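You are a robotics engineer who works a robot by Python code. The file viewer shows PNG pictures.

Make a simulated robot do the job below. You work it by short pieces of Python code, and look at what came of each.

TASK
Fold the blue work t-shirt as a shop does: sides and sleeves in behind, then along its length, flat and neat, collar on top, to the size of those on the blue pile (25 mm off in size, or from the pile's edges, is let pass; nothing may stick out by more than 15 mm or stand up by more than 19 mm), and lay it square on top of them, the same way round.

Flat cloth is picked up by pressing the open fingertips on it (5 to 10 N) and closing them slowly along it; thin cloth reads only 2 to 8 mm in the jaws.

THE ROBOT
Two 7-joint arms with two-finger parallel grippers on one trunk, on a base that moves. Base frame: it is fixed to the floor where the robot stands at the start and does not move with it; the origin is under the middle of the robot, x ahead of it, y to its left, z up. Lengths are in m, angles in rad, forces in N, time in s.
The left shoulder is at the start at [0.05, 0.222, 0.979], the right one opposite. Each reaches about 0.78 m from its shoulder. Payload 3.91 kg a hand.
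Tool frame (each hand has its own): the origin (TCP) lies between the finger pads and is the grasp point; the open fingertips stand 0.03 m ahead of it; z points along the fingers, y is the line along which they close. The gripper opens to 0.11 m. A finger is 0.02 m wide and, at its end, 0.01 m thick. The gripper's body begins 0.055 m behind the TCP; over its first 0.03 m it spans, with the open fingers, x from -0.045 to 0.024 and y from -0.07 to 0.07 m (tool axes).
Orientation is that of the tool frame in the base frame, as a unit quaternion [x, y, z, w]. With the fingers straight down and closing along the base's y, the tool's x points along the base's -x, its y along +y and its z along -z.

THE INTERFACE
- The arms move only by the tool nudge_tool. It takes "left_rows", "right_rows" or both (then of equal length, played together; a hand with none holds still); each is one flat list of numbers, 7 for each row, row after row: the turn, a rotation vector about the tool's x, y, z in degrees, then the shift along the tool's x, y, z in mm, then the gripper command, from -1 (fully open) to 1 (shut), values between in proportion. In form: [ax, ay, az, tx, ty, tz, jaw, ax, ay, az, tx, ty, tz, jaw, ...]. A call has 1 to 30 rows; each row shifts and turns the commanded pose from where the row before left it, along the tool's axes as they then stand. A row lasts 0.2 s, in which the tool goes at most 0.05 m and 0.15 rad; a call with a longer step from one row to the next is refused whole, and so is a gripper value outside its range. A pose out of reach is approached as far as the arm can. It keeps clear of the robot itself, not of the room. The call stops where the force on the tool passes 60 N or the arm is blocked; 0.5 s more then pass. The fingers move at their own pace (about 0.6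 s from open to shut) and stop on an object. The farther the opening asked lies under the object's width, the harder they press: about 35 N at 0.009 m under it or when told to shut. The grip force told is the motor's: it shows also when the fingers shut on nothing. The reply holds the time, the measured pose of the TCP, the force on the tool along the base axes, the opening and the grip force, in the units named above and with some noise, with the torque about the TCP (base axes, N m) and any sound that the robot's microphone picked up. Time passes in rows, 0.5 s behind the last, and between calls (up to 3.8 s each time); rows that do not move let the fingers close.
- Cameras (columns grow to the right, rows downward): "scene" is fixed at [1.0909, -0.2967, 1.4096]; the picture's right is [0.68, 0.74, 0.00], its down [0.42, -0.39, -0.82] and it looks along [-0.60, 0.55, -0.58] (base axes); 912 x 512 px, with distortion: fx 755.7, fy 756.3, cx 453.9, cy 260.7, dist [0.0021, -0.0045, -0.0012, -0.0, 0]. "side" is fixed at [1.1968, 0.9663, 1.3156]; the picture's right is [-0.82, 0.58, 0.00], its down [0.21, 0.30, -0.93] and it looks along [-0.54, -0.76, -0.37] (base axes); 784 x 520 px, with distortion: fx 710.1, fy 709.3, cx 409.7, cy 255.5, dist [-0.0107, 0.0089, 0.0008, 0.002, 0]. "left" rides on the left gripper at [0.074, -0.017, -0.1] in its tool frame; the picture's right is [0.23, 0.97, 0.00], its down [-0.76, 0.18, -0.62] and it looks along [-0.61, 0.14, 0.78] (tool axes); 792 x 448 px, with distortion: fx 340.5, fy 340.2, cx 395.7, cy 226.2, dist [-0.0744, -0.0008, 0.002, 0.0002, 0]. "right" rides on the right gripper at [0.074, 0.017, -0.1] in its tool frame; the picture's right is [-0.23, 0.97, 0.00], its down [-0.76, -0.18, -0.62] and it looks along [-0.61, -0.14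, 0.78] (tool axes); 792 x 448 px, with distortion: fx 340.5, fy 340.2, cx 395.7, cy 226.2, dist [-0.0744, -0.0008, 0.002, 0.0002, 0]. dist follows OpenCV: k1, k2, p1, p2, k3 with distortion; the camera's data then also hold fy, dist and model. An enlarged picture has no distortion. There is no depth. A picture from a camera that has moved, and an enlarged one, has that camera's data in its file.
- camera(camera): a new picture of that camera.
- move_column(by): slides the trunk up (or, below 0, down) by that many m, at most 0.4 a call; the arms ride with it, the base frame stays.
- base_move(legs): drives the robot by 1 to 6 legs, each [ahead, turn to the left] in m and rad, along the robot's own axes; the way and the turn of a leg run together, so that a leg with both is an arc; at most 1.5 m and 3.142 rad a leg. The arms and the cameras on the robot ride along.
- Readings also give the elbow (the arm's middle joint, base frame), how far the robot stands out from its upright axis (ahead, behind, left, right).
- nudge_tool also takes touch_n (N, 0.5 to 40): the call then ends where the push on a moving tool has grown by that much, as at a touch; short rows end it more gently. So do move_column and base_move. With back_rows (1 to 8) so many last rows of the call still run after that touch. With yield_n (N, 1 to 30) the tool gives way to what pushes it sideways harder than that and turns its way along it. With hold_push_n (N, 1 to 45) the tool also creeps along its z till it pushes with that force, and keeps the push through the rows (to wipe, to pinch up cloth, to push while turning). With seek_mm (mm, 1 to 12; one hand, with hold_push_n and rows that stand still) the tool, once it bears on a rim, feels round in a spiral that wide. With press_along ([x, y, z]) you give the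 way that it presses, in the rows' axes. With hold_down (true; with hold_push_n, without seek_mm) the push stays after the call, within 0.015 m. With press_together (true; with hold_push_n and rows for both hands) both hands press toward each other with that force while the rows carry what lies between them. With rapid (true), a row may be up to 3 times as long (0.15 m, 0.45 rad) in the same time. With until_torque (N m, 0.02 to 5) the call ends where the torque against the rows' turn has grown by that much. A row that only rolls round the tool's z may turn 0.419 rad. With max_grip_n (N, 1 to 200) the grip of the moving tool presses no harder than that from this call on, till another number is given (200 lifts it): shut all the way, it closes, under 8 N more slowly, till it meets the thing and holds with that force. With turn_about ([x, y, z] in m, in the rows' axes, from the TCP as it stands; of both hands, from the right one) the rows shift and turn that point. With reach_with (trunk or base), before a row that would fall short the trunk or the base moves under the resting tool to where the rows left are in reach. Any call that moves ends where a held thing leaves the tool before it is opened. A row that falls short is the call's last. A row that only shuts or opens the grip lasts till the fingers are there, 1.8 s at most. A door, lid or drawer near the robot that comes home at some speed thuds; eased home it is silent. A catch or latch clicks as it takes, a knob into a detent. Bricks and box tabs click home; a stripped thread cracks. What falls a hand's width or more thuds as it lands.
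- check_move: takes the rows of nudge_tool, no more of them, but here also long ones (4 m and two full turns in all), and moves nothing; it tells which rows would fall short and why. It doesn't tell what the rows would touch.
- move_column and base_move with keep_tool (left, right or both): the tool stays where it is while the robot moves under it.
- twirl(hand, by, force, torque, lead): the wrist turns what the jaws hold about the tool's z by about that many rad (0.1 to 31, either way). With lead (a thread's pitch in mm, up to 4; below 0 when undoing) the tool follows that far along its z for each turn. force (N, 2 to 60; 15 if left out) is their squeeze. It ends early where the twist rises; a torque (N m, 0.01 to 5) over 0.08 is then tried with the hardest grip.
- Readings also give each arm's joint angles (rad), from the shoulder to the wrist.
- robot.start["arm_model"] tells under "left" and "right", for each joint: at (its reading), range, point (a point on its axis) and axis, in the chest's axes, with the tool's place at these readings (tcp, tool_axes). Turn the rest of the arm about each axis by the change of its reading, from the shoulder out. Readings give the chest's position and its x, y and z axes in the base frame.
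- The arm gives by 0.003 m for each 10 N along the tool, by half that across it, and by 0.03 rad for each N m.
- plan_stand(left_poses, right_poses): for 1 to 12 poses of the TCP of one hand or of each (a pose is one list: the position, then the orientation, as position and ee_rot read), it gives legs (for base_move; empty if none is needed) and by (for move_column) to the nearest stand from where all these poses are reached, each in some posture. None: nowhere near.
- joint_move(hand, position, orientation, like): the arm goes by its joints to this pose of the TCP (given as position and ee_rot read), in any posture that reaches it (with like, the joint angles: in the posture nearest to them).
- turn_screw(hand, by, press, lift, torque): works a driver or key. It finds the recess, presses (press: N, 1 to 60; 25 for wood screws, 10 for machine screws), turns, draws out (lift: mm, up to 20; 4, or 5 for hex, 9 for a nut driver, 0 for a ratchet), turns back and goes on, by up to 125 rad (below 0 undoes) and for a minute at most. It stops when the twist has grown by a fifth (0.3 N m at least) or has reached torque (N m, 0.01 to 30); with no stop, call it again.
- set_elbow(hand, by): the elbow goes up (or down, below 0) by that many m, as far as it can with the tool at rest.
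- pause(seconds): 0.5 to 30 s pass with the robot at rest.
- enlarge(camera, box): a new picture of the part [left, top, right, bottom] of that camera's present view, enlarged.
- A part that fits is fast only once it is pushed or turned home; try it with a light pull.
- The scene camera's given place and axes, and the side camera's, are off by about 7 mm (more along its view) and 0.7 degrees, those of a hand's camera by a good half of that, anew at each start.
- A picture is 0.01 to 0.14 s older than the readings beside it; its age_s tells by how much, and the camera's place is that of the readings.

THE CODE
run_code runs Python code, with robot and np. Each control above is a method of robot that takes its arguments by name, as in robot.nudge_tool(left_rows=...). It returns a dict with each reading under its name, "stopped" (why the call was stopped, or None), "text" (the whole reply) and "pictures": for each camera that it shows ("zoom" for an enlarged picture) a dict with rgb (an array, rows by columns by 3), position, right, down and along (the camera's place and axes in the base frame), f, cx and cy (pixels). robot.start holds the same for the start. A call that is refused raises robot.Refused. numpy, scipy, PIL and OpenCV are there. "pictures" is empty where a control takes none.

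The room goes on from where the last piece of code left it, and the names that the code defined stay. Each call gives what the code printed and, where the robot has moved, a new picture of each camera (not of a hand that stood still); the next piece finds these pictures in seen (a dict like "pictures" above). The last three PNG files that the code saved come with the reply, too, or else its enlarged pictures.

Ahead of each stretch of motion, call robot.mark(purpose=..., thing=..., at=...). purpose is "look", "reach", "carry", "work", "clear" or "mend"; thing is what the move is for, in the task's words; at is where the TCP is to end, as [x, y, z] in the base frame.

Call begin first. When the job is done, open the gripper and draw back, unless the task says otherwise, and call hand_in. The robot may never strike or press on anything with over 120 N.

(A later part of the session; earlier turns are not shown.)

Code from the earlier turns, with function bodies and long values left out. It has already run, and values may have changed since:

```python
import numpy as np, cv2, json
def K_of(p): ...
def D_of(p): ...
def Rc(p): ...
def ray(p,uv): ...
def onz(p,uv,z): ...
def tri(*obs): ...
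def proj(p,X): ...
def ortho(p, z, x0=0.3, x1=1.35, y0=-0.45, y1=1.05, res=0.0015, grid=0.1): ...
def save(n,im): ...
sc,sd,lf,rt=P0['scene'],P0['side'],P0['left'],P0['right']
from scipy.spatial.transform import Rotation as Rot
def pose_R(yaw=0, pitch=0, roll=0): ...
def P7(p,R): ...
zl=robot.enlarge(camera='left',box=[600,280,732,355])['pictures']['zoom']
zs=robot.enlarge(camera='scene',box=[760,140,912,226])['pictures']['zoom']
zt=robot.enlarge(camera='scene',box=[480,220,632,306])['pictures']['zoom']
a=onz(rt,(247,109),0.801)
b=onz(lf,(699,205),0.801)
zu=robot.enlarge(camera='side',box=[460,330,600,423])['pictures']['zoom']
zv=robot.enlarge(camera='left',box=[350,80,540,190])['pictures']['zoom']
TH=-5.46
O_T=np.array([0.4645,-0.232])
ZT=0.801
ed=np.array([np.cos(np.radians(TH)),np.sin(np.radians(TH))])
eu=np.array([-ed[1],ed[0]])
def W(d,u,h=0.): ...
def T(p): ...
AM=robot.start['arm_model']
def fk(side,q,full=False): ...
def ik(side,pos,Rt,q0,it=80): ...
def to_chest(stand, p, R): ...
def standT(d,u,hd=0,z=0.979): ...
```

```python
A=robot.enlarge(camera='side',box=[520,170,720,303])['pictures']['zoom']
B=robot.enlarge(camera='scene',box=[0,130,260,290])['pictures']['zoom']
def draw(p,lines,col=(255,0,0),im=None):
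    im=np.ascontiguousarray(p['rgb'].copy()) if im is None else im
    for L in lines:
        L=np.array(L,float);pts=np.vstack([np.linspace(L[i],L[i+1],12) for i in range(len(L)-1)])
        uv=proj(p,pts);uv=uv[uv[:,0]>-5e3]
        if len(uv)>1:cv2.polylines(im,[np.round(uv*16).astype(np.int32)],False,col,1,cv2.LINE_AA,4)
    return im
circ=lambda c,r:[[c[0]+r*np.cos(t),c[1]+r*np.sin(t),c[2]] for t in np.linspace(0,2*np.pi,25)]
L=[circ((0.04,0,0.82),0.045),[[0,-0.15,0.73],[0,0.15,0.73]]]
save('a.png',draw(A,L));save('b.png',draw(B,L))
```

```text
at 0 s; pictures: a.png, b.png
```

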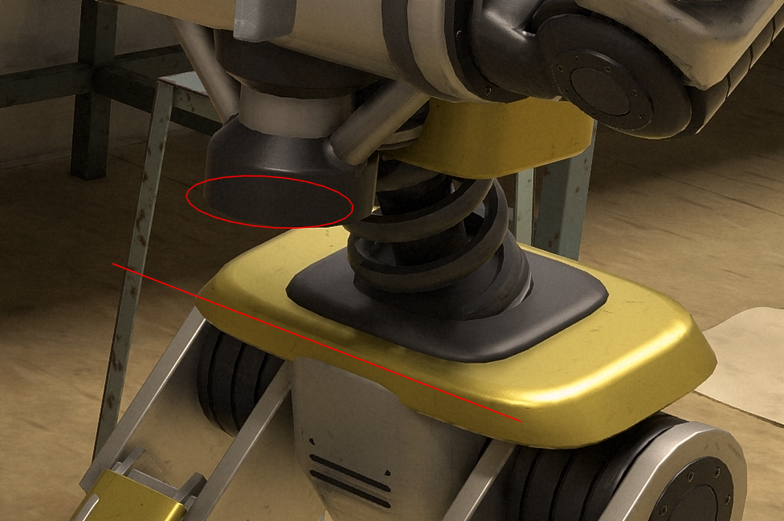

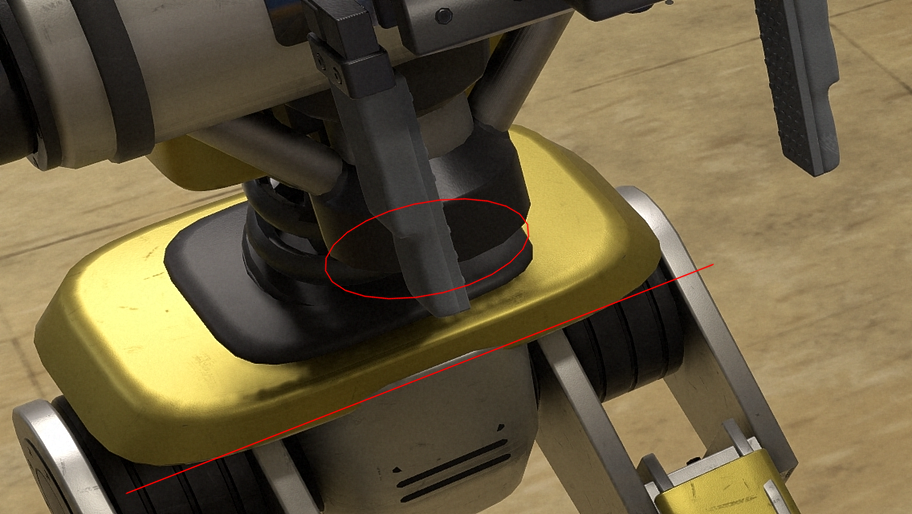

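```python
h1=T(onz(zv,(78,197),.805));h2=T(onz(zv,(330,137),.805));t1=T(onz(zv,(643,440),.805));t2=T(onz(zv,(638,240),.805))
print(h1,h2,t1,t2)
def isect(a,b,c,d):
    M=np.array([b[:2]-a[:2],c[:2]-d[:2]]).T;s=np.linalg.solve(M,c[:2]-a[:2]);return a[:2]+s[0]*(b[:2]-a[:2])
print('flat tip',isect(h1,h2,t1,t2),[T(onz(zv,(584,72),z)) for z in (.80,.78,.76)])
RT=Rot.from_euler('z',TH,degrees=True).as_matrix()
def ori(yaw=0,pd=0,pu=0):
    # table frame. yaw 0: camera on robot's side, closing along u. yaw 90: camera on -u side. pd: fingers lean to +d, pu: fingers lean to +u
    R0=np.diag([-1.,1,-1])
    lean=Rot.from_rotvec(np.radians([pu,-pd,0])).as_matrix()
    return RT@lean@Rot.from_euler('z',yaw,degrees=True).as_matrix()@R0
def tip2tcp(tip,R): return np.array(tip)-0.03*R[:,2]
def follow(side,q,poses,stands,verbose=False):
    out=[]
    for (p,R),st in zip(poses,stands):
        pc,Rc_=to_chest(st,p,R);q,e,el=ik(side,pc,Rc_,q);out.append((q.copy(),e,el))
    return out
def margin(side,q):
    rg=np.array(AM[side]['range']);m=np.minimum(q-rg[:,0],rg[:,1]-q);return round(m.min(),2),int(m.argmin())+1
def interp_T(keys,n=8):
    # keys: (d,u,h,yaw,pd,pu) of the fingertips
    keys=np.array(keys,float);o=[]
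    for a,b in zip(keys[:-1],keys[1:]):
        for s in np.linspace(0,1,n+1)[1:]:
            k=a+(b-a)*s;R=ori(*k[3:]);o.append((tip2tcp(W(*k[:3]),R),R))
    return o
def start_key(side,st,q):
    p,R=fk(side,q);Rz=Rot.from_euler('z',st[2]).as_matrix();pw=Rz@p+np.array([st[0],st[1],st[3]]);t=T(pw)
    return [t[0],t[1],t[2]-0.03,np.degrees(st[2])-TH,0,0]
for S1 in [(-0.30,0.372,45),(-0.35,0.39,30),(-0.42,0.42,10)]:
    st=standT(*S1);print('S1',S1)
    for side,keys in (('left',[[-0.07,0.645,0.05,90,70,0],[-0.005,0.645,0,90,80,0],[0.06,0.645,0.13,90,40,0]]),('right',[[0.13,0.135,0.08,-90,0,0],[0.13,0.135,0,-90,0,0],[0.16,0.135,0.05,-90,0,0]]),('right',[[0.13,0.135,0.08,90,0,0],[0.13,0.135,0,90,0,0],[0.16,0.135,0.05,90,0,0]])):
        q=AM[side]['at'];ps=interp_T([start_key(side,st,q)]+keys);o=follow(side,q,ps,[st]*len(ps))
        print(side,keys[0][3],'maxerr',round(max(x[1] for x in o),4),[margin(side,x[0]) for x in o[7::8]],o[15][0].round(2),o[15][2].round(2))
```

```text
[0.05414834 0.51563518 0.004     ] [0.01237214 0.58169733 0.004     ] [0.07582722 0.72483369 0.004     ] [0.01164979 0.68521781 0.004     ]
flat tip [-0.03491493  0.65647402] [array([-0.0275144 ,  0.64581823, -0.001     ]), array([-0.02342396,  0.65323103, -0.021     ]), array([-0.01933352,  0.66064384, -0.041     ])]
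S1 (-0.3, 0.372, 45)
left 90 maxerr 0.0471 [(np.float64(0.03), 4), (np.float64(0.03), 5), (np.float64(0.03), 6)] [ 0.03  0.37 -0.6   2.37 -2.83  0.75 -1.5 ] [ 0.07  0.32 -0.28]
right -90 maxerr 0.1783 [(np.float64(0.03), 1), (np.float64(0.03), 1), (np.float64(0.03), 1)] [ 2.94  1.64 -2.54  2.48 -1.32  1.98  0.13] [ 0.06 -0.52 -0.01]
right 90 maxerr 0.1785 [(np.float64(0.03), 1), (np.float64(0.03), 1), (np.float64(0.03), 1)] [ 2.94  1.63 -2.54  2.48 -1.3   1.98 -2.97] [ 0.06 -0.52 -0.01]
S1 (-0.35, 0.39, 30)
left 90 maxerr 0.068 [(np.float64(0.03), 4), (np.float64(0.05), 5), (np.float64(0.03), 6)] [-0.24 -0.06 -0.27  2.42 -2.82  0.87 -1.96] [-0.    0.2  -0.29]
right -90 maxerr 0.0353 [(np.float64(0.03), 1), (np.float64(0.13), 6), (np.float64(0.07), 6)] [ 2.32  1.81 -2.05  2.04 -1.6   1.87 -0.77] [ 0.02 -0.52 -0.04]
right 90 maxerr 0.1478 [(np.float64(0.03), 7), (np.float64(0.03), 3), (np.float64(0.03), 1)] [ 2.59  1.45 -2.54  2.33 -1.65  1.79 -2.97] [ 0.07 -0.52  0.01]
S1 (-0.42, 0.42, 10)
left 90 maxerr 0.0849 [(np.float64(0.03), 3), (np.float64(0.03), 3), (np.float64(0.06), 3)] [ 2.08  0.24 -2.54  2.48 -2.83  1.7   0.98] [0.31 0.28 0.13]
right -90 maxerr 0.0002 [(np.float64(0.03), 3), (np.float64(0.03), 3), (np.float64(0.09), 3)] [ 2.26  0.84 -2.54  1.42 -1.05  1.27 -1.12] [ 0.22 -0.44  0.12]
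right 90 maxerr 0.1723 [(np.float64(0.03), 3), (np.float64(0.03), 3), (np.float64(0.03), 3)] [ 2.28  0.88 -2.54  2.03 -1.9   1.1  -2.97] [ 0.21 -0.45  0.12]
at 0 s; pictures: none, as the robot has not moved
```

```python
np.set_printoptions(suppress=True,linewidth=160)
for side in ('left','right'):
    p,R,pts,axs=fk(side,np.zeros(7),True);print(side,p.round(4),'\n',R.round(3),'\n',np.c_[pts,axs].round(4))
```

```text
left [ 0.0502  0.2222 -0.7756] 
 [[-1. -0.  0.]
 [-0.  1. -0.]
 [-0. -0. -1.]] 
 [[ 0.05    0.1578  0.      0.     -1.      0.    ]
 [ 0.05    0.2222  0.      1.      0.     -0.    ]
 [ 0.05    0.2223 -0.0893 -0.0001 -0.0001  1.    ]
 [ 0.0701  0.2223 -0.2976 -0.     -1.     -0.0001]
 [ 0.0501  0.2223 -0.3898 -0.0002 -0.0001  1.    ]
 [ 0.0501  0.2223 -0.5856 -0.     -1.     -0.    ]
 [ 0.0502  0.2223 -0.6406 -0.0002  0.      1.    ]]
right [ 0.0501 -0.2223 -0.7756] 
 [[-1. -0.  0.]
 [-0.  1. -0.]
 [-0. -0. -1.]] 
 [[ 0.05   -0.1578  0.      0.     -1.      0.    ]
 [ 0.05   -0.2222  0.     -1.      0.     -0.    ]
 [ 0.05   -0.2222 -0.0893 -0.     -0.0001 -1.    ]
 [ 0.0701 -0.2222 -0.2976  0.     -1.      0.0001]
 [ 0.0501 -0.2222 -0.3898  0.0001 -0.0001 -1.    ]
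 [ 0.0501 -0.2223 -0.5856  0.0001 -1.      0.0001]
 [ 0.0501 -0.2223 -0.6406  0.0001 -0.0001 -1.    ]]
at 0 s; pictures: none, as the robot has not moved
```

```python
import warnings; warnings.filterwarnings('ignore')
RG=np.array(AM['left']['range']);PSI=np.radians(np.arange(-180,180,6.))
wrap=lambda a,c=0:(a-c+np.pi)%(2*np.pi)-np.pi+c
E0=np.array([0.02,0,-0.2976]);F0=np.array([-0.02,0,-0.288])
Q4=np.linspace(0.14,2.7,400);D4=np.array([np.linalg.norm(E0+Rot.from_euler('y',-a).apply(F0)) for a in Q4])
def aik(side,p,R):
    s=1 if side=='left' else -1
    w=p-0.19*R[:,2]-np.array([0.05,s*0.2222,0]);D=np.linalg.norm(w)
    if D>D4[0] or D<D4[-1]: return np.zeros((0,7)),np.zeros(0),np.zeros((0,3)),D
    q4=np.interp(-D,-D4,Q4);R4=Rot.from_euler('y',-q4);w0=E0+R4.apply(F0)
    n=w/D;up=np.array([0,0,1.]);e1=up-n*(n@up);e1/=np.linalg.norm(e1)+1e-9
    n0=w0/np.linalg.norm(w0);f1=E0-n0*(n0@E0);f1/=np.linalg.norm(f1)
    Rb=Rot.from_matrix(np.c_[n,e1,np.cross(n,e1)]@np.c_[n0,f1,np.cross(n0,f1)].T)
    Rs=Rot.from_rotvec(np.outer(PSI,n))*Rb
    a=Rs.as_euler('YXZ');b=((Rs*R4).inv()*Rot.from_matrix(R@np.diag([-1.,1,-1]))).as_euler('ZYZ')
    el=Rs.apply(E0)+np.array([0.05,s*0.2222,0]);out=[]
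    for A_ in (a,np.c_[a[:,0]+np.pi,np.pi-a[:,1],a[:,2]+np.pi]):
        for B_ in (b,np.c_[b[:,0]+np.pi,-b[:,1],b[:,2]+np.pi]):
            out.append(np.c_[wrap(-A_[:,0],0.9),wrap(s*A_[:,1],1.08),wrap(s*A_[:,2]),np.full(len(a),q4),wrap(s*B_[:,0]),wrap(-B_[:,1]),wrap(s*B_[:,2])])
    Q=np.vstack(out);el=np.vstack([el]*4)
    mm=np.minimum(Q-RG[:,0],RG[:,1]-Q);mm[:,3]=RG[3,1]-Q[:,3];m=mm.min(1)
    ok=m>0
    return Q[ok],m[ok],el[ok],D
def dp(side,q0,poses,stands,step=0.45,elz=0.87):
    # best worst-case joint margin over a continuous path
    Qp=None if q0 is None else np.array([q0]);V=np.array([9.]);hist=[];Ds=[]
    for i,((p,R),st) in enumerate(zip(poses,stands)):
        Q,m,el,D=aik(side,*to_chest(st,p,R));Ds.append(D)
        if len(Q):
            Rz=Rot.from_euler('z',st[2]).as_matrix();ew=el@Rz.T+np.array([st[0],st[1],st[3]]);dd=(ew[:,:2]-O_T)@ed
            k=((ew[:,2]>elz)|(dd<-0.08))&((np.abs(el[:,1])>0.2)|(el[:,0]>0.19));Q,m,el=Q[k],m[k],el[k]
        if not len(Q): return dict(ok=False,at=i,why='none',D=round(D,3))
        if Qp is None: Vn=m.copy();bp=np.zeros(len(Q),int);C=np.zeros(len(Q))
        else:
            dist=np.abs(Q[:,None]-Qp[None]).max(2);cand=np.where(dist<step,V[None]-1e-3*dist,-9);bp=cand.argmax(1);Vn=np.minimum(cand.max(1),m+(0.3 if i<3 else 0))
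        k=Vn>-1
        if not k.any(): return dict(ok=False,at=i,why='jump',D=round(D,3))
        Qp,V=Q[k],Vn[k];hist.append((Qp,bp[k],el[k],m[k]))
    j=(V+1e-3*hist[-1][3]).argmax();best=V[j];path=[];els=[]
    for Q,bp,el,m in hist[::-1]: path.append(Q[j]);els.append(el[j]);j=bp[j]
    return dict(ok=True,margin=round(float(best),2),Dmax=round(max(Ds),3),Dmin=round(min(Ds),3),q=np.array(path[::-1]),el=np.array(els[::-1]))
def show(r,idx=()):
    s={k:v for k,v in r.items() if k not in('q','el')}
    return str(s)+''.join(f"\n      q{r['q'][i].round(2)} el{r['el'][i].round(2)}" for i in idx if r['ok'])
for side in('left','right'):
    Q,m,el,D=aik(side,*fk(side,AM[side]['at']));print(np.abs(Q-AM[side]['at']).max(1).min())
for S1 in [(-0.35,0.39,30),(-0.42,0.42,10),(-0.47,0.42,0),(-0.4845,0.187,5.46)]:
    st=standT(*S1);print('S1',S1)
    for side,keys in (('left',[[-0.07,0.645,0.05,90,70,0],[-0.005,0.645,0,90,80,0],[0.06,0.645,0.13,90,40,0],[0.15,0.645,0.18,90,10,0]]),('left',[[-0.05,0.645,0.05,90,50,0],[-0.005,0.645,0,90,60,0],[0.06,0.645,0.13,90,30,0],[0.15,0.645,0.18,90,10,0]]),('left',[[0.0,0.645,0.05,180,35,0],[0.01,0.645,0,180,40,0],[0.06,0.645,0.13,180,25,0],[0.15,0.645,0.18,180,0,0]]),('right',[[0.13,0.135,0.08,-90,0,0],[0.13,0.135,0,-90,0,0],[0.16,0.135,0.05,-90,0,0]]),('right',[[0.11,0.145,0.08,-180,30,0],[0.11,0.145,0,-180,30,0],[0.16,0.145,0.05,-180,0,0]])):
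        q=AM[side]['at'];ps=interp_T([start_key(side,st,q)]+keys,n=14)
        print('  ',side,keys[1][3:5],show(dp(side,q,ps,[st]*len(ps)),(27,)))
```

```text
0.05153914617062938
0.0038540996284446294
S1 (-0.35, 0.39, 30)
   left [90, 80] {'ok': False, 'at': 9, 'why': 'none', 'D': np.float64(0.218)}
   left [90, 60] {'ok': False, 'at': 12, 'why': 'none', 'D': np.float64(0.217)}
   left [180, 40] {'ok': False, 'at': 54, 'why': 'none', 'D': np.float64(0.597)}
   right [-90, 0] {'ok': False, 'at': 12, 'why': 'jump', 'D': np.float64(0.353)}
   right [-180, 30] {'ok': False, 'at': 10, 'why': 'jump', 'D': np.float64(0.251)}
S1 (-0.42, 0.42, 10)
   left [90, 80] {'ok': False, 'at': 9, 'why': 'none', 'D': np.float64(0.209)}
   left [90, 60] {'ok': False, 'at': 12, 'why': 'none', 'D': np.float64(0.207)}
   left [180, 40] {'ok': False, 'at': 54, 'why': 'none', 'D': np.float64(0.588)}
   right [-90, 0] {'ok': True, 'margin': 0.36, 'Dmax': np.float64(0.506), 'Dmin': np.float64(0.466)}
      q[ 1.95  1.   -2.    1.42 -1.35  1.5  -1.02] el[ 0.22 -0.46  0.06]
   right [-180, 30] {'ok': True, 'margin': 0.45, 'Dmax': np.float64(0.505), 'Dmin': np.float64(0.339)}
      q[ 1.67  1.37 -1.64  2.05 -1.95  1.25  0.92] el[ 0.13 -0.51  0.01]
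S1 (-0.47, 0.42, 0)
   left [90, 80] {'ok': False, 'at': 9, 'why': 'none', 'D': np.float64(0.218)}
   left [90, 60] {'ok': False, 'at': 12, 'why': 'none', 'D': np.float64(0.218)}
   left [180, 40] {'ok': False, 'at': 54, 'why': 'none', 'D': np.float64(0.598)}
   right [-90, 0] {'ok': False, 'at': 40, 'why': 'none', 'D': np.float64(0.588)}
   right [-180, 30] {'ok': False, 'at': 41, 'why': 'none', 'D': np.float64(0.59)}
S1 (-0.4845, 0.187, 5.46)
   left [90, 80] {'ok': False, 'at': 51, 'why': 'none', 'D': np.float64(0.594)}
   left [90, 60] {'ok': False, 'at': 50, 'why': 'none', 'D': np.float64(0.592)}
   left [180, 40] {'ok': False, 'at': 48, 'why': 'none', 'D': np.float64(0.595)}
   right [-90, 0] {'ok': False, 'at': 35, 'why': 'none', 'D': np.float64(0.589)}
   right [-180, 30] {'ok': False, 'at': 40, 'why': 'none', 'D': np.float64(0.595)}
at 0 s; pictures: none, as the robot has not moved
```

```python
print('stool',onz(sd,(592,362),0),'box',onz(sd,(485,315),0),'bench',onz(sc,(440,287),0),onz(sc,(523,247),0),'door',onz(sc,(570,237),0))
print('leg R',[T(onz(rt,(362,58),z)) for z in (0,0.1,0.2)],[T(onz(lf,(233,8),z)) for z in (0,0.1,0.2)], 'ext leg',[T(onz(lf,(603,140),z)) for z in (0,0.2)])
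print('ext corner',T(onz(lf,(773,308),.80)),T(onz(lf,(699,205),.80)),T(onz(lf,(639,266),.80)))
def arc_stands(S,length,dth,n=6,z=0.979):
    d,u,h=S;o=[]
    for i in range(n):
        hm=np.radians(h+dth/n/2);d+=length/n*np.cos(hm);u+=length/n*np.sin(hm);h+=dth/n;o.append(standT(d,u,h,z))
    return o,(d,u,h)
for zc_ in (0.979,1.02):
  S1=(-0.385,0.44,6);st=standT(*S1,zc_);arc,S2=arc_stands(S1,0.295,-20,z=zc_);print(zc_,S2)
  for side,k1,k2,k3 in (('left',[[0.08,0.72,0.22,80,22,0],[0.01,0.64,0.06,180,35,0],[0.015,0.64,0,180,35,0],[0.09,0.64,0.13,180,25,0],[0.19,0.64,0.19,180,8,0]],[[0.31,0.64,0.13,180,-15,0],[0.39,0.64,0.01,180,-35,0],[0.42,0.64,0.1,180,-20,0]],[[0.6,0.65,0.12,180,30,0],[0.71,0.65,0.04,180,36,0],[0.71,0.65,0,180,36,0],[0.62,0.65,0.14,180,36,0],[0.49,0.65,0.19,180,36,0],[0.36,0.65,0.13,180,36,0],[0.28,0.65,0.01,180,20,0]]),
                     ('right',[[0.09,0.22,0.16,-80,18,0],[0.11,0.16,0.06,-180,35,0],[0.115,0.16,0,-180,35,0],[0.15,0.16,0.06,-180,25,0],[0.2,0.16,0.09,-180,8,0]],[[0.26,0.16,0.06,-180,-15,0],[0.30,0.16,0.01,-180,-35,0],[0.33,0.16,0.1,-180,-20,0]],[[0.5,0.16,0.12,-180,30,0],[0.59,0.16,0.04,-180,36,0],[0.59,0.16,0,-180,36,0],[0.55,0.16,0.06,-180,36,0],[0.49,0.16,0.09,-180,40,0],[0.43,0.16,0.06,-180,45,0],[0.40,0.16,0.01,-180,45,0]])):
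    q=AM[side]['at'];k0=start_key(side,standT(*S1),q)
    p1=interp_T([k0]+k1,n=10);p2=interp_T([k1[-1]]+k2,n=8);p3=interp_T([k2[-1]]+k3,n=8)
    for nm,ps,ss in (('near',p1+[p1[-1]]*6+p2,[st]*len(p1)+arc+[arc[-1]]*len(p2)),('all',p1+[p1[-1]]*6+p2+p3,[st]*len(p1)+arc+[arc[-1]]*(len(p2)+len(p3)))):
        print(side,nm,len(ps),show(dp(side,q,ps,ss),(29,49,55,71) if nm=='near' else (103,135)))
```

```text
stool [-0.65766585 -0.5034273   0.        ] box [-0.59248179 -1.02184971  0.        ] bench [-0.30328288  0.92749093  0.        ] [-0.28027171  1.27600064  0.        ] door [-0.21380096  1.43691864  0.        ]
leg R [array([ 0.12777859,  0.03911838, -0.801     ]), array([ 0.10826874,  0.0510018 , -0.701     ]), array([ 0.0887589 ,  0.06288522, -0.601     ])] [array([ 0.13822021,  0.05258296, -0.801     ]), array([ 0.11759104,  0.08989388, -0.701     ]), array([ 0.09696188,  0.1272048 , -0.601     ])] ext leg [array([ 0.13748527,  1.42551793, -0.801     ]), array([ 0.0963498 ,  1.27060957, -0.601     ])]
ext corner [ 0.1424903  1.4505055 -0.001    ] [ 0.00435919  1.02291005 -0.001     ] [ 0.14015918  1.02524961 -0.001     ]
0.979 (np.float64(-0.09216909003957602), np.float64(0.4195232680279504), -14.000000000000002)
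left near 80 {'ok': False, 'at': 50, 'why': 'jump', 'D': np.float64(0.511)}
left all 136 {'ok': False, 'at': 50, 'why': 'jump', 'D': np.float64(0.511)}
right near 80 {'ok': True, 'margin': 0.19, 'Dmax': np.float64(0.525), 'Dmin': np.float64(0.298)}
      q[ 2.02  1.35 -2.06  2.18 -2.04  1.13  1.04] el[ 0.13 -0.51  0.03]
      q[ 1.98  0.82 -1.81  1.22 -1.4   1.6   0.49] el[ 0.25 -0.43  0.08]
      q[ 2.53  0.87 -2.15  2.21 -1.09  1.33  0.89] el[ 0.18 -0.44  0.16]
      q[ 1.94  0.21 -2.3   1.07 -0.7   1.81  0.35] el[ 0.33 -0.27  0.09]
right all 136 {'ok': True, 'margin': 0.19, 'Dmax': np.float64(0.56), 'Dmin': np.float64(0.298)}
      q[ 1.68  0.17 -1.88  0.76 -1.52  0.86  0.41] el[ 0.35 -0.25  0.03]
      q[ 1.91  0.78 -2.02  2.03 -2.23  0.92  1.31] el[ 0.26 -0.42  0.07]
1.02 (np.float64(-0.09216909003957602), np.float64(0.4195232680279504), -14.000000000000002)
left near 80 {'ok': True, 'margin': 0.07, 'Dmax': np.float64(0.552), 'Dmin': np.float64(0.241)}
      q[ 0.86  0.85 -0.98  2.39 -2.45  1.67  1.12] el[ 0.22  0.43 -0.13]
      q[ 1.82  0.25 -1.3   0.83 -1.68  1.85  0.48] el[0.33 0.28 0.08]
      q[ 2.88  1.38 -1.98  2.43 -0.86  1.92  1.36] el[0.08 0.51 0.07]
      q[ 1.83  0.8  -2.14  1.19 -0.94  1.82  0.53] el[0.27 0.42 0.05]
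left all 136 {'ok': False, 'at': 130, 'why': 'none', 'D': np.float64(0.219)}
right near 80 {'ok': True, 'margin': 0.24, 'Dmax': np.float64(0.525), 'Dmin': np.float64(0.283)}
      q[ 1.71  1.36 -1.87  2.17 -2.18  1.08  1.09] el[ 0.13 -0.51  0.01]
      q[ 1.89  0.85 -1.79  1.28 -1.45  1.53  0.52] el[ 0.25 -0.43  0.06]
      q[ 2.55  0.82 -2.32  2.27 -1.16  1.17  0.92] el[ 0.18 -0.43  0.17]
      q[ 1.87  0.2  -2.32  1.06 -0.73  1.74  0.34] el[ 0.34 -0.27  0.07]
right all 136 {'ok': True, 'margin': 0.24, 'Dmax': np.float64(0.561), 'Dmin': np.float64(0.283)}
      q[ 1.61  0.16 -1.9   0.74 -1.55  0.8   0.43] el[ 0.35 -0.25  0.01]
      q[ 1.81  0.77 -2.04  2.01 -2.38  0.9   1.39] el[ 0.27 -0.42  0.04]
at 0 s; pictures: none, as the robot has not moved
```

```python
import time,itertools
KN={'left':([[0.08,0.70,0.22,80,22,0],[0.01,0.64,0.06,180,30,0],[0.015,0.64,0,180,33,0],[0.09,0.64,0.13,180,25,0],[0.19,0.64,0.185,180,10,0]],[[0.31,0.64,0.13,180,-12,0],[0.385,0.64,0.01,180,-33,0],[0.42,0.64,0.1,180,-20,0]],[[0.6,0.65,0.12,180,30,0],[0.71,0.65,0.04,180,36,0],[0.71,0.65,0,180,36,0],[0.62,0.65,0.14,180,36,0],[0.49,0.65,0.19,180,36,0],[0.36,0.65,0.13,180,30,0],[0.28,0.65,0.01,180,15,0]]),
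'right':([[0.09,0.22,0.16,-80,18,0],[0.11,0.16,0.06,-180,35,0],[0.115,0.16,0,-180,35,0],[0.15,0.16,0.06,-180,25,0],[0.2,0.16,0.09,-180,8,0]],[[0.26,0.16,0.06,-180,-15,0],[0.30,0.16,0.01,-180,-35,0],[0.33,0.16,0.1,-180,-20,0]],[[0.5,0.16,0.12,-180,30,0],[0.59,0.16,0.04,-180,36,0],[0.59,0.16,0,-180,36,0],[0.55,0.16,0.06,-180,36,0],[0.49,0.16,0.09,-180,40,0],[0.43,0.16,0.06,-180,45,0],[0.40,0.16,0.01,-180,45,0]])}
t0=time.time()
for zc_,S1,ln,dth in [(z,S,l,d) for z in (1.04,1.09) for S,l,d in [((-0.385,0.44,6),0.295,-20),((-0.39,0.36,6),0.30,-18),((-0.375,0.32,10),0.285,-20),((-0.36,0.30,20),0.27,-30),((-0.385,0.26,5),0.295,-10),((-0.38,0.187,5.46),0.29,0)]]:
    st=standT(*S1,zc_);arc,S2=arc_stands(S1,ln,dth,n=12,z=zc_);s=f'{zc_} {S1} -> {np.round(S2,3)}'
    for side in('left','right'):
        k1,k2,k3=KN[side];q=AM[side]['at'];k0=start_key(side,st,q)
        p1=interp_T([k0]+k1,n=9);p2=interp_T([k1[-1]]+k2,n=5);p3=interp_T([k2[-1]]+k3,n=5)
        r=dp(side,q,p1+[p1[-1]]*12+p2+p3,[st]*len(p1)+arc+[arc[-1]]*(len(p2)+len(p3)))
        s+='  | '+' '.join(str(v) for k,v in r.items() if k not in('q','el'))
    print(s)
print(time.time()-t0)
```

```text
1.04 (-0.385, 0.44, 6) -> [ -0.092   0.42  -14.   ]  | False 56 none 0.216  | True 0.21 0.562 0.277
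1.04 (-0.39, 0.36, 6) -> [ -0.092   0.344 -12.   ]  | False 55 jump 0.255  | True 0.19 0.555 0.271
1.04 (-0.375, 0.32, 10) -> [ -0.091   0.32  -10.   ]  | False 55 jump 0.267  | True 0.18 0.549 0.268
1.04 (-0.36, 0.3, 20) -> [ -0.094   0.323 -10.   ]  | False 55 jump 0.269  | True 0.02 0.551 0.227
1.04 (-0.385, 0.26, 5) -> [-0.09  0.26 -5.  ]  | False 66 jump 0.552  | True 0.19 0.539 0.27
1.04 (-0.38, 0.187, 5.46) -> [-0.091  0.215  5.46 ]  | False 56 jump 0.335  | True 0.14 0.519 0.259
1.09 (-0.385, 0.44, 6) -> [ -0.092   0.42  -14.   ]  | False 55 none 0.205  | True 0.18 0.57 0.269
1.09 (-0.39, 0.36, 6) -> [ -0.092   0.344 -12.   ]  | False 56 none 0.206  | True 0.16 0.562 0.263
1.09 (-0.375, 0.32, 10) -> [ -0.091   0.32  -10.   ]  | False 66 jump 0.529  | True 0.15 0.557 0.26
1.09 (-0.36, 0.3, 20) -> [ -0.094   0.323 -10.   ]  | False 66 jump 0.531  | True 0.04 0.559 0.232
1.09 (-0.385, 0.26, 5) -> [-0.09  0.26 -5.  ]  | False 66 jump 0.559  | True 0.16 0.547 0.262
1.09 (-0.38, 0.187, 5.46) -> [-0.091  0.215  5.46 ]  | False 66 none 0.609  | True 0.11 0.52 0.25
2.877601385116577
at 0 s; pictures: none, as the robot has not moved
```

```python
KN={'left':([[0.06,0.70,0.22,80,22,0],[0.01,0.64,0.06,180,33,0],[0.015,0.64,0,180,35,0],[0.06,0.64,0.10,180,25,0],[0.135,0.64,0.165,180,5,0]],[[0.34,0.64,0.10,180,-18,0],[0.385,0.64,0.01,180,-33,0],[0.42,0.64,0.1,180,-20,0]],KN['left'][2]),
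'right':([[0.07,0.22,0.16,-80,18,0],[0.11,0.16,0.06,-180,35,0],[0.115,0.16,0,-180,35,0],[0.12,0.16,0.03,-180,25,0],[0.135,0.16,0.05,-180,5,0]],[[0.29,0.16,0.03,-180,-18,0],[0.30,0.16,0.01,-180,-35,0],[0.33,0.16,0.1,-180,-20,0]],KN['right'][2])}
for zc_,S1,ln,dth in [(z,S,l,d) for z in (0.98,1.03) for S,l,d in [((-0.43,0.43,0),0.20,-14),((-0.43,0.40,8),0.20,-22),((-0.43,0.36,15),0.205,-29),((-0.41,0.33,25),0.195,-39),((-0.42,0.33,10),0.19,-22)]]:
    st=standT(*S1,zc_);ride,Sm=arc_stands(S1,0.14,0,n=1,z=zc_);arc,S2=arc_stands(Sm,ln,dth,n=10,z=zc_);s=f'{zc_} {S1} -> {np.round(S2,3)}'
    for side in('left','right'):
        k1,k2,k3=KN[side];q=AM[side]['at'];k0=start_key(side,st,q);km=np.array(k1[-1],float);km[:2]+=np.array(Sm[:2])-S1[:2]
        p1=interp_T([k0]+k1,n=9);p2=interp_T([km]+k2,n=8);p3=interp_T([k2[-1]]+k3,n=8);pm=interp_T([km,km],1)
        r=dp(side,q,p1+pm*11+p2+p3,[st]*len(p1)+ride+arc+[arc[-1]]*(len(p2)+len(p3)))
        s+='  | '+' '.join(str(v) for k,v in r.items() if k not in('q','el'))
        if r['ok']:
            mm=np.minimum(r['q']-RG[:,0],RG[:,1]-r['q']);i,j=np.unravel_index(mm.argmin(),mm.shape);s+=f' (i{i} j{j+1})'
    print(s)
```

```text
0.98 (-0.43, 0.43, 0) -> [ -0.092   0.406 -14.   ]  | True 0.01 0.573 0.221 (i135 j4)  | True 0.2 0.56 0.342 (i71 j6)
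0.98 (-0.43, 0.4, 8) -> [ -0.093   0.409 -14.   ]  | True 0.01 0.574 0.221 (i135 j4)  | True 0.19 0.561 0.338 (i71 j6)
0.98 (-0.43, 0.36, 15) -> [ -0.092   0.398 -14.   ]  | False 44 none 0.594  | True 0.2 0.559 0.312 (i71 j6)
0.98 (-0.41, 0.33, 25) -> [ -0.093   0.408 -14.   ]  | False 43 none 0.598  | True 0.14 0.56 0.259 (i23 j4)
0.98 (-0.42, 0.33, 10) -> [ -0.093   0.351 -12.   ]  | False 55 jump 0.342  | True 0.24 0.554 0.322 (i71 j6)
1.03 (-0.43, 0.43, 0) -> [ -0.092   0.406 -14.   ]  | False 135 none 0.217  | True 0.25 0.561 0.348 (i71 j3)
1.03 (-0.43, 0.4, 8) -> [ -0.093   0.409 -14.   ]  | False 135 none 0.217  | True 0.25 0.562 0.335 (i71 j3)
1.03 (-0.43, 0.36, 15) -> [ -0.092   0.398 -14.   ]  | False 56 jump 0.308  | True 0.25 0.56 0.308 (i71 j3)
1.03 (-0.41, 0.33, 25) -> [ -0.093   0.408 -14.   ]  | False 44 none 0.601  | True 0.13 0.561 0.255 (i60 j6)
1.03 (-0.42, 0.33, 10) -> [ -0.093   0.351 -12.   ]  | False 55 jump 0.314  | True 0.29 0.555 0.319 (i71 j6)
at 0 s; pictures: none, as the robot has not moved
```

```python
state={'r':robot.start}
def base_now(r=None):
    r=r or state['r'];x,y,h=r['robot x, y, heading'];t=T([x,y,0]);return np.array([t[0],t[1],np.degrees(h)-TH])
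def upd(r,pr=True):
    state['r']=r
    if pr:
        print('t',r['time_s'],'stopped',r['stopped'],'base',base_now(r).round(3),'chest z',r['chest position'][2])
        for s in('left','right'):
            if s+'_position' in r:
                p,R=cur(s);print(' ',s,'tip',T(p+0.03*R[:,2]).round(4),'w',r[s+'_gripper_width'],'g',r[s+'_grasp_force'],'F',r[s+'_contact_force'],'q',r[s+'_joint angles'])
    return r
def cur(s):
    r=state['r'];return np.array(r[s+'_position']),Rot.from_quat(r[s+'_ee_rot']).as_matrix()
def legs_to(d,u,h):
    b=base_now();br=np.degrees(np.arctan2(u-b[1],d-b[0]));return [[0,float(np.radians(br-b[2]))],[float(np.hypot(d-b[0],u-b[1])),0],[0,float(np.radians(h-br))]]
L=legs_to(-0.43,0.415,5);print(L)
robot.mark(purpose='reach',thing='near side of the blue work t-shirt',at=[float(v) for v in W(0.015,0.64,0.03)])
r=upd(robot.base_move(legs=L));print(r['text'])
```

```text
[[0, 1.2363924898340657], [0.23587552189089478, 0], [0, -1.2434210043932397]]
t 8.0 stopped None base [-0.43   0.413  4.83 ] chest z 0.9794
  left tip [0.0219 0.7428 0.2647] w 0.11 g 0.0 F [-0.6, -0.1, 0.2] q [2.498, 0.541, -2.239, 1.019, -0.874, 1.894, -2.817]
  right tip [0.0309 0.3871 0.233 ] w 0.11 g 0.1 F [-0.9, -0.9, -1.1] q [2.436, 0.178, -2.073, 1.136, -0.695, 1.71, -2.346]
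time_s: 8.0
left_position: [0.557, 0.5053, 1.0957]
left_ee_rot: [0.004, 1.0, 0.001, 0.0]
left_contact_force: [-0.6, -0.1, 0.2]
left_moment: [-0.05, -0.01, -0.01]
left_gripper_width: 0.11
left_grasp_force: 0.0
left_joint angles: [2.498, 0.541, -2.239, 1.019, -0.874, 1.894, -2.817]
left_elbow: [0.298, 0.579, 1.182]
right_position: [0.5321, 0.1504, 1.064]
right_ee_rot: [0.004, 1.0, 0.0, 0.0]
right_contact_force: [-0.9, -0.9, -1.1]
right_moment: [0.08, -0.06, 0.04]
right_gripper_width: 0.11
right_grasp_force: 0.1
right_joint angles: [2.436, 0.178, -2.073, 1.136, -0.695, 1.71, -2.346]
right_elbow: [0.323, -0.0409, 1.198]
trunk travel left (down, up): [-0.221, 0.261]
robot x, y, heading: [0.076, 0.2198, -0.011]
stands out: [0.52, 0.29, 0.43, 0.33]
chest position: [0.0763, 0.2189, 0.9794]
chest axes: [[1.0, -0.0095, 0.0], [0.0095, 1.0, -0.0001], [0.0, 0.0001, 1.0]]
at 8 s; pictures: scene, right, left, side
```

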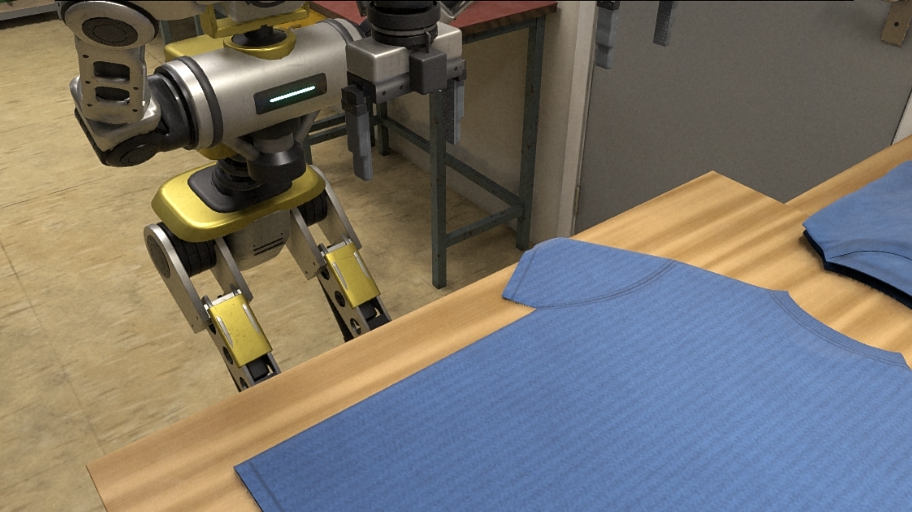

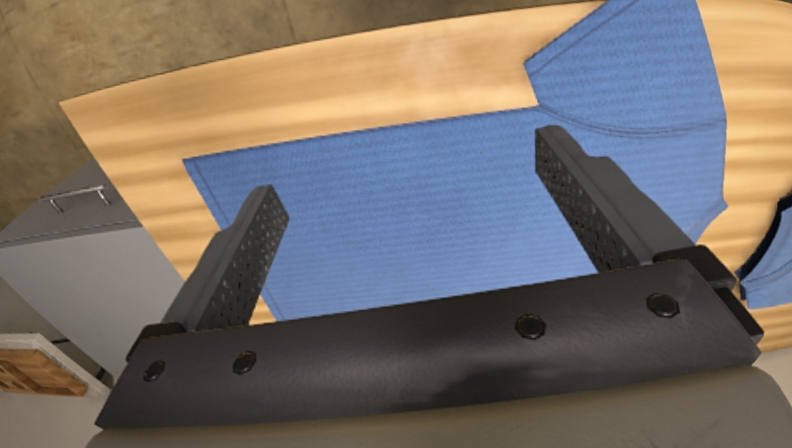

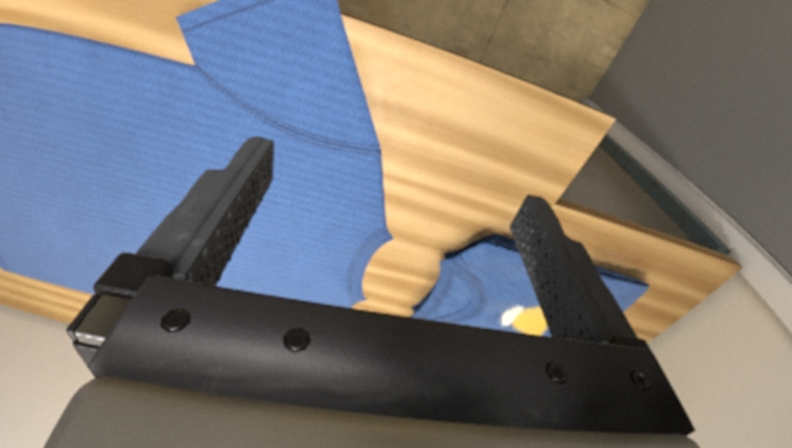

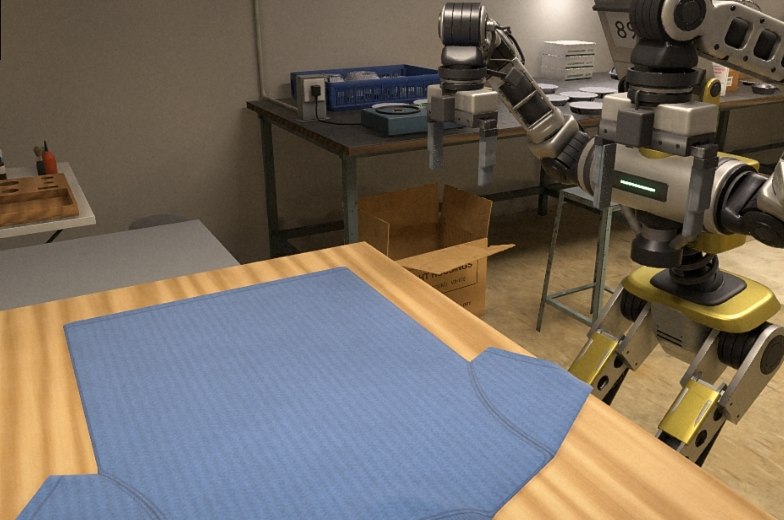

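```python
from scipy.interpolate import PchipInterpolator,CubicSpline
P1=dict(seen)
lastyaw={'left':0.,'right':0.};lastw={'left':0.11,'right':0.11}
def key_of(s):
    p,R=cur(s);Rt=RT.T@R;z=Rt[:,2];ax=np.cross([0,0,-1.],z);an=np.arctan2(np.linalg.norm(ax),-z[2]);rv=ax/(np.linalg.norm(ax)+1e-12)*an
    Y=Rot.from_rotvec(-rv).as_matrix()@Rt@np.diag([-1.,1,-1]);yaw=np.degrees(np.arctan2(Y[1,0],Y[0,0]));yaw=(yaw-lastyaw[s]+180)%360-180+lastyaw[s]
    return np.r_[T(p+0.03*R[:,2]),yaw,-np.degrees(rv[1]),np.degrees(rv[0]),lastw[s]]
def pose_of(k):
    R=ori(*k[3:6]);return tip2tcp(W(*k[:3]),R),R
def sample(keys,n,ts=None,ease=True):
    keys=np.array(keys,float);ts=np.linspace(0,1,len(keys)) if ts is None else np.array(ts,float)
    s=np.linspace(0,1,n+1)[1:]
    if ease: s=0.5*s+0.5*(0.5-0.5*np.cos(np.pi*s))
    return PchipInterpolator(ts,keys)(s)
def rows_of(s,ks,p0=None):
    p,R=cur(s) if p0 is None else p0;rows=[]
    for k in ks:
        p2,R2=pose_of(k);rows.append(np.r_[Rot.from_matrix(R.T@R2).as_rotvec(degrees=True),1000*R.T@(p2-p),np.clip(1-k[6]/0.055,-1,1)]);p,R=p2,R2
    return np.array(rows)
def plan(left=None,right=None,n=None,ts=None,vmax=0.04,wmax=8.2,ease=True):
    ks={s:[key_of(s)]+[np.array(k,float) for k in v] for s,v in(('left',left),('right',right)) if v is not None}
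    for m in ([n] if n else range(2,91)):
        S={s:sample(v,m,ts,ease) for s,v in ks.items()};Rw={s:rows_of(s,v) for s,v in S.items()}
        if n or all(np.linalg.norm(r[:,:3],axis=1).max()<=wmax and np.linalg.norm(r[:,3:6],axis=1).max()<=vmax*1000 for r in Rw.values()):break
    return dict(rows=Rw,keys=S,n=m)
def flat(r): return [round(float(v),4) for v in np.ravel(r)]
def chk(pl):
    t=robot.check_move(**{s+'_rows':flat(r) for s,r in pl['rows'].items()})['text'];print('check',pl['n'],t);return t
def go(pl,pr=True,**kw):
    r=robot.nudge_tool(**{s+'_rows':flat(r) for s,r in pl['rows'].items()},**kw)
    for s,v in pl['keys'].items(): lastyaw[s]=v[-1][3];lastw[s]=v[-1][6]
    return upd(r,pr)
def orthoT(p,h=0.003,d0=-0.08,d1=0.78,u0=0.0,u1=1.3,res=0.0012,grid=0.1,lines=()):
    ds=np.arange(d1,d0,-res);us=np.arange(u1,u0,-res);Dg,Ug=np.meshgrid(ds,us,indexing='ij')
    XY=O_T+Dg.reshape(-1,1)*ed+Ug.reshape(-1,1)*eu
    uv=proj(p,np.c_[XY,np.full(len(XY),ZT+h)]).astype(np.float32)
    im=np.ascontiguousarray(cv2.remap(p['rgb'],uv[:,0].reshape(Dg.shape),uv[:,1].reshape(Dg.shape),cv2.INTER_CUBIC))
    ov=im.copy()
    if grid:
        for g in np.arange(np.ceil(d0/grid)*grid,d1,grid):
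            r=int(round((d1-g)/res));cv2.line(ov,(0,r),(im.shape[1],r),(255,255,255),1)
        for g in np.arange(np.ceil(u0/grid)*grid,u1,grid):
            c=int(round((u1-g)/res));cv2.line(ov,(c,0),(c,im.shape[0]),(255,255,255),1)
        im=cv2.addWeighted(im,0.72,ov,0.28,0)
        for g in np.arange(np.ceil(d0/grid)*grid,d1,grid): cv2.putText(im,f'{g:.2f}',(2,int(round((d1-g)/res))-2),0,0.4,(255,255,0),1)
        for g in np.arange(np.ceil(u0/grid)*grid,u1,grid): cv2.putText(im,f'{g:.2f}',(int(round((u1-g)/res))+2,12),0,0.4,(255,255,0),1)
    for L in lines: cv2.polylines(im,[np.array([[(u1-u)/res,(d1-d)/res] for d,u in L]).round().astype(np.int32)],False,(255,0,0),1)
    return im
save('o1.png',orthoT(P1['left'],0.042,d0=0.1,d1=0.6,u0=0.7,u1=1.35,res=0.0008,grid=0.05))
save('o2.png',orthoT(P1['right'],0.042,d0=0.1,d1=0.6,u0=0.7,u1=1.35,res=0.0008,grid=0.05))
print(key_of('left').round(3),key_of('right').round(3))
kl=[[0.10,0.70,0.25,75,28,0,0.085],[0.005,0.64,0.04,180,35,0,0.05]];kr=[[0.08,0.27,0.17,-75,18,0,0.085],[0.11,0.16,0.04,-180,35,0,0.05]]
pl=plan(left=kl,right=kr,n=28);chk(pl)
```

```text
[ 0.022  0.743  0.265  5.002 -0.01   0.114  0.11 ] [ 0.031  0.387  0.233  5.002 -0.     0.     0.11 ]
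check 28 every row is in reach
at 8 s; pictures: scene, side, o1.png, o2.png
```

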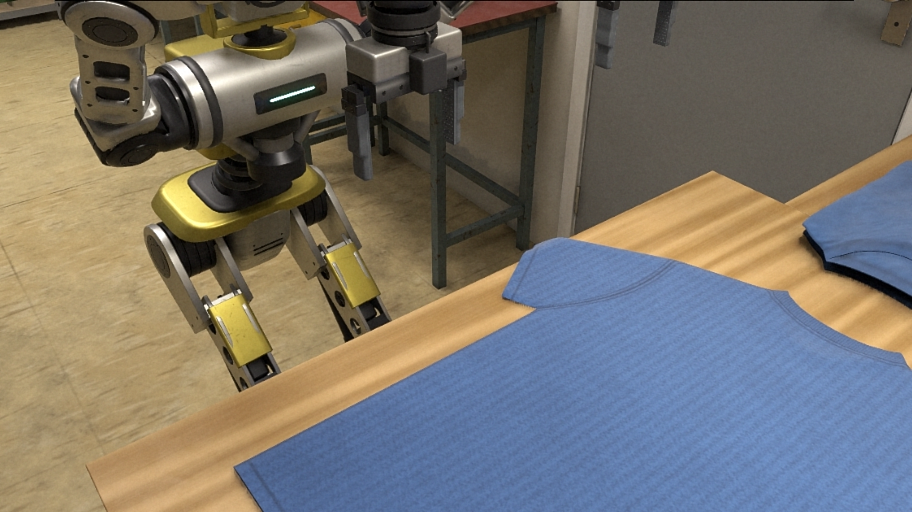

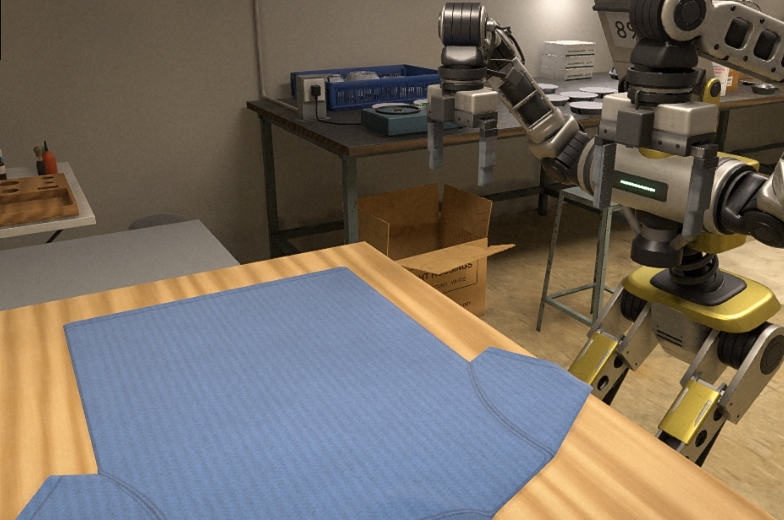

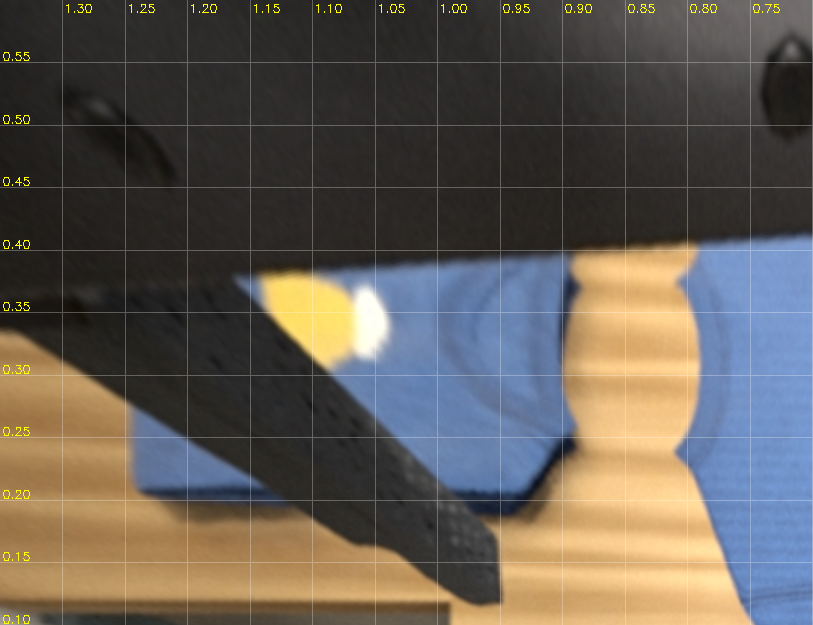

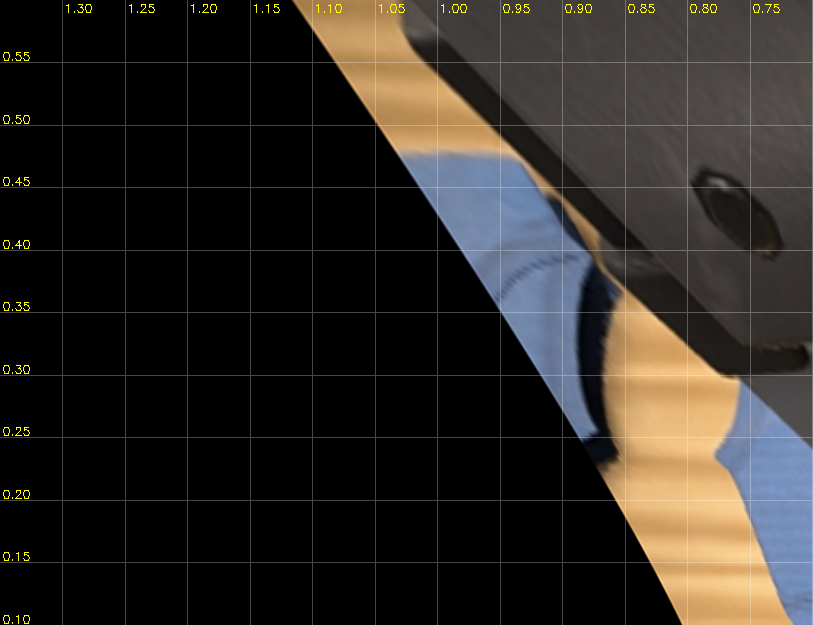

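```python
robot.mark(purpose='reach',thing='near sleeve and hem corner of the blue work t-shirt',at=[float(v) for v in W(0.0,0.64,0.03)])
pl=plan(left=kl[:1],right=kr[:1]);print(pl['n'])
r=go(pl);P2=r['pictures']
print(key_of('left').round(3),key_of('right').round(3))
```

```text
13
t 11.0 stopped None base [-0.43   0.413  4.715] chest z 0.9784
  left tip [0.0998 0.6999 0.2502] w 0.0849 g 0.1 F [-0.5, -0.1, -0.6] q [2.498, 0.649, -2.135, 1.356, -1.129, 1.361, -1.344]
  right tip [0.0799 0.2694 0.1704] w 0.0849 g 0.0 F [0.2, 0.3, -1.0] q [2.48, 0.597, -2.168, 1.632, -1.107, 1.356, -0.92]
[ 0.1    0.7    0.25  75.067 27.986 -0.102  0.085] [  0.08    0.269   0.17  -75.013  18.004   0.105   0.085]
at 11 s; pictures: scene, right, left, side
```

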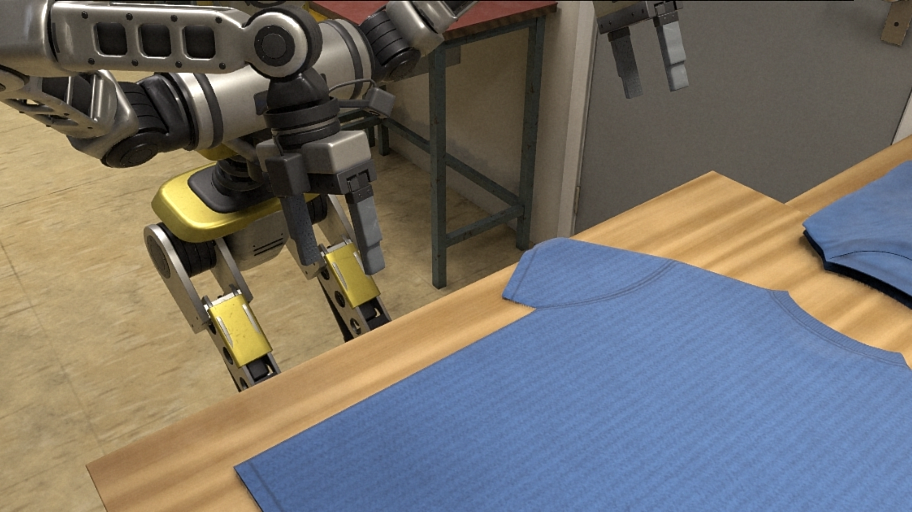

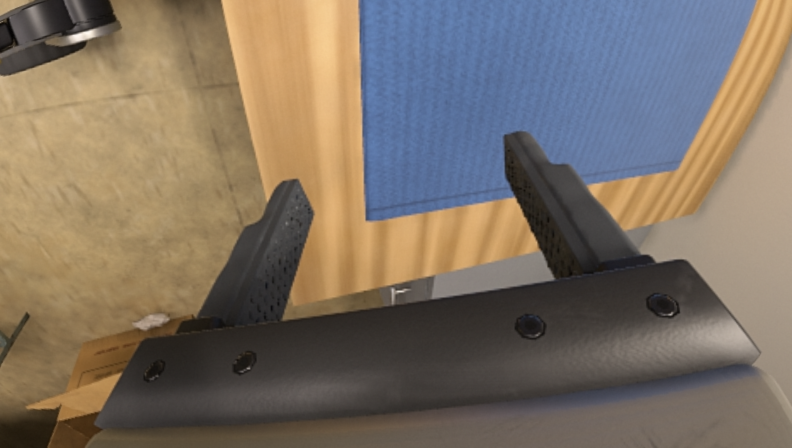

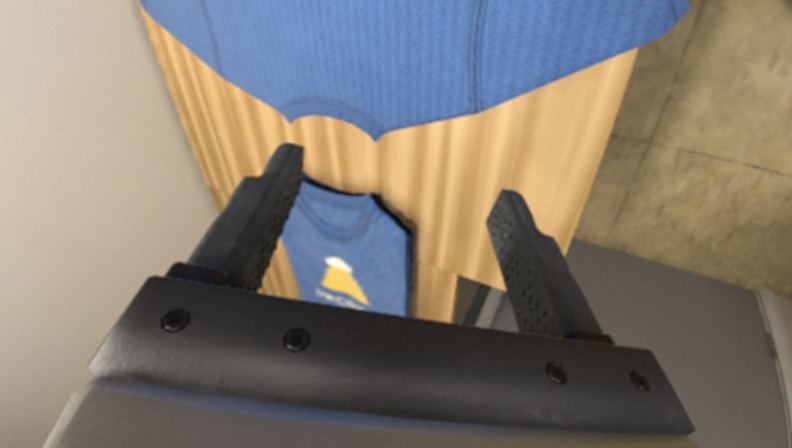

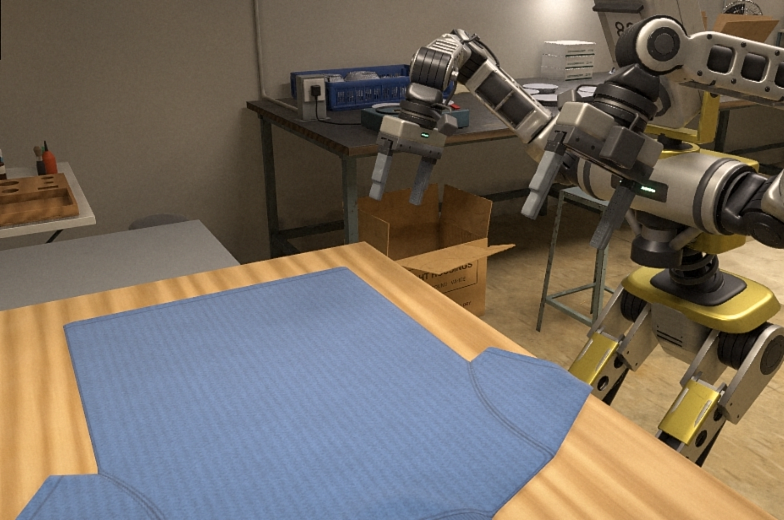

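```python
zp=robot.enlarge(camera='left',box=[230,160,500,320])['pictures']['zoom']
save('zp.png',zp['rgb'])
save('o1.png',orthoT(zp,0.036,d0=0.1,d1=0.6,u0=0.7,u1=1.35,res=0.0008,grid=0.05))
save('o2.png',orthoT(P2['left'],0.003,d1=0.9))
```

```text
Traceback (most recent call last):
  File "code19", line 5, in <module>
    save('o2.png',orthoT(P2['left'],0.003,d1=0.9))
                         ~~^^^^^^^^
KeyError: 'left'
at 11 s; pictures: zp.png, o1.png
```

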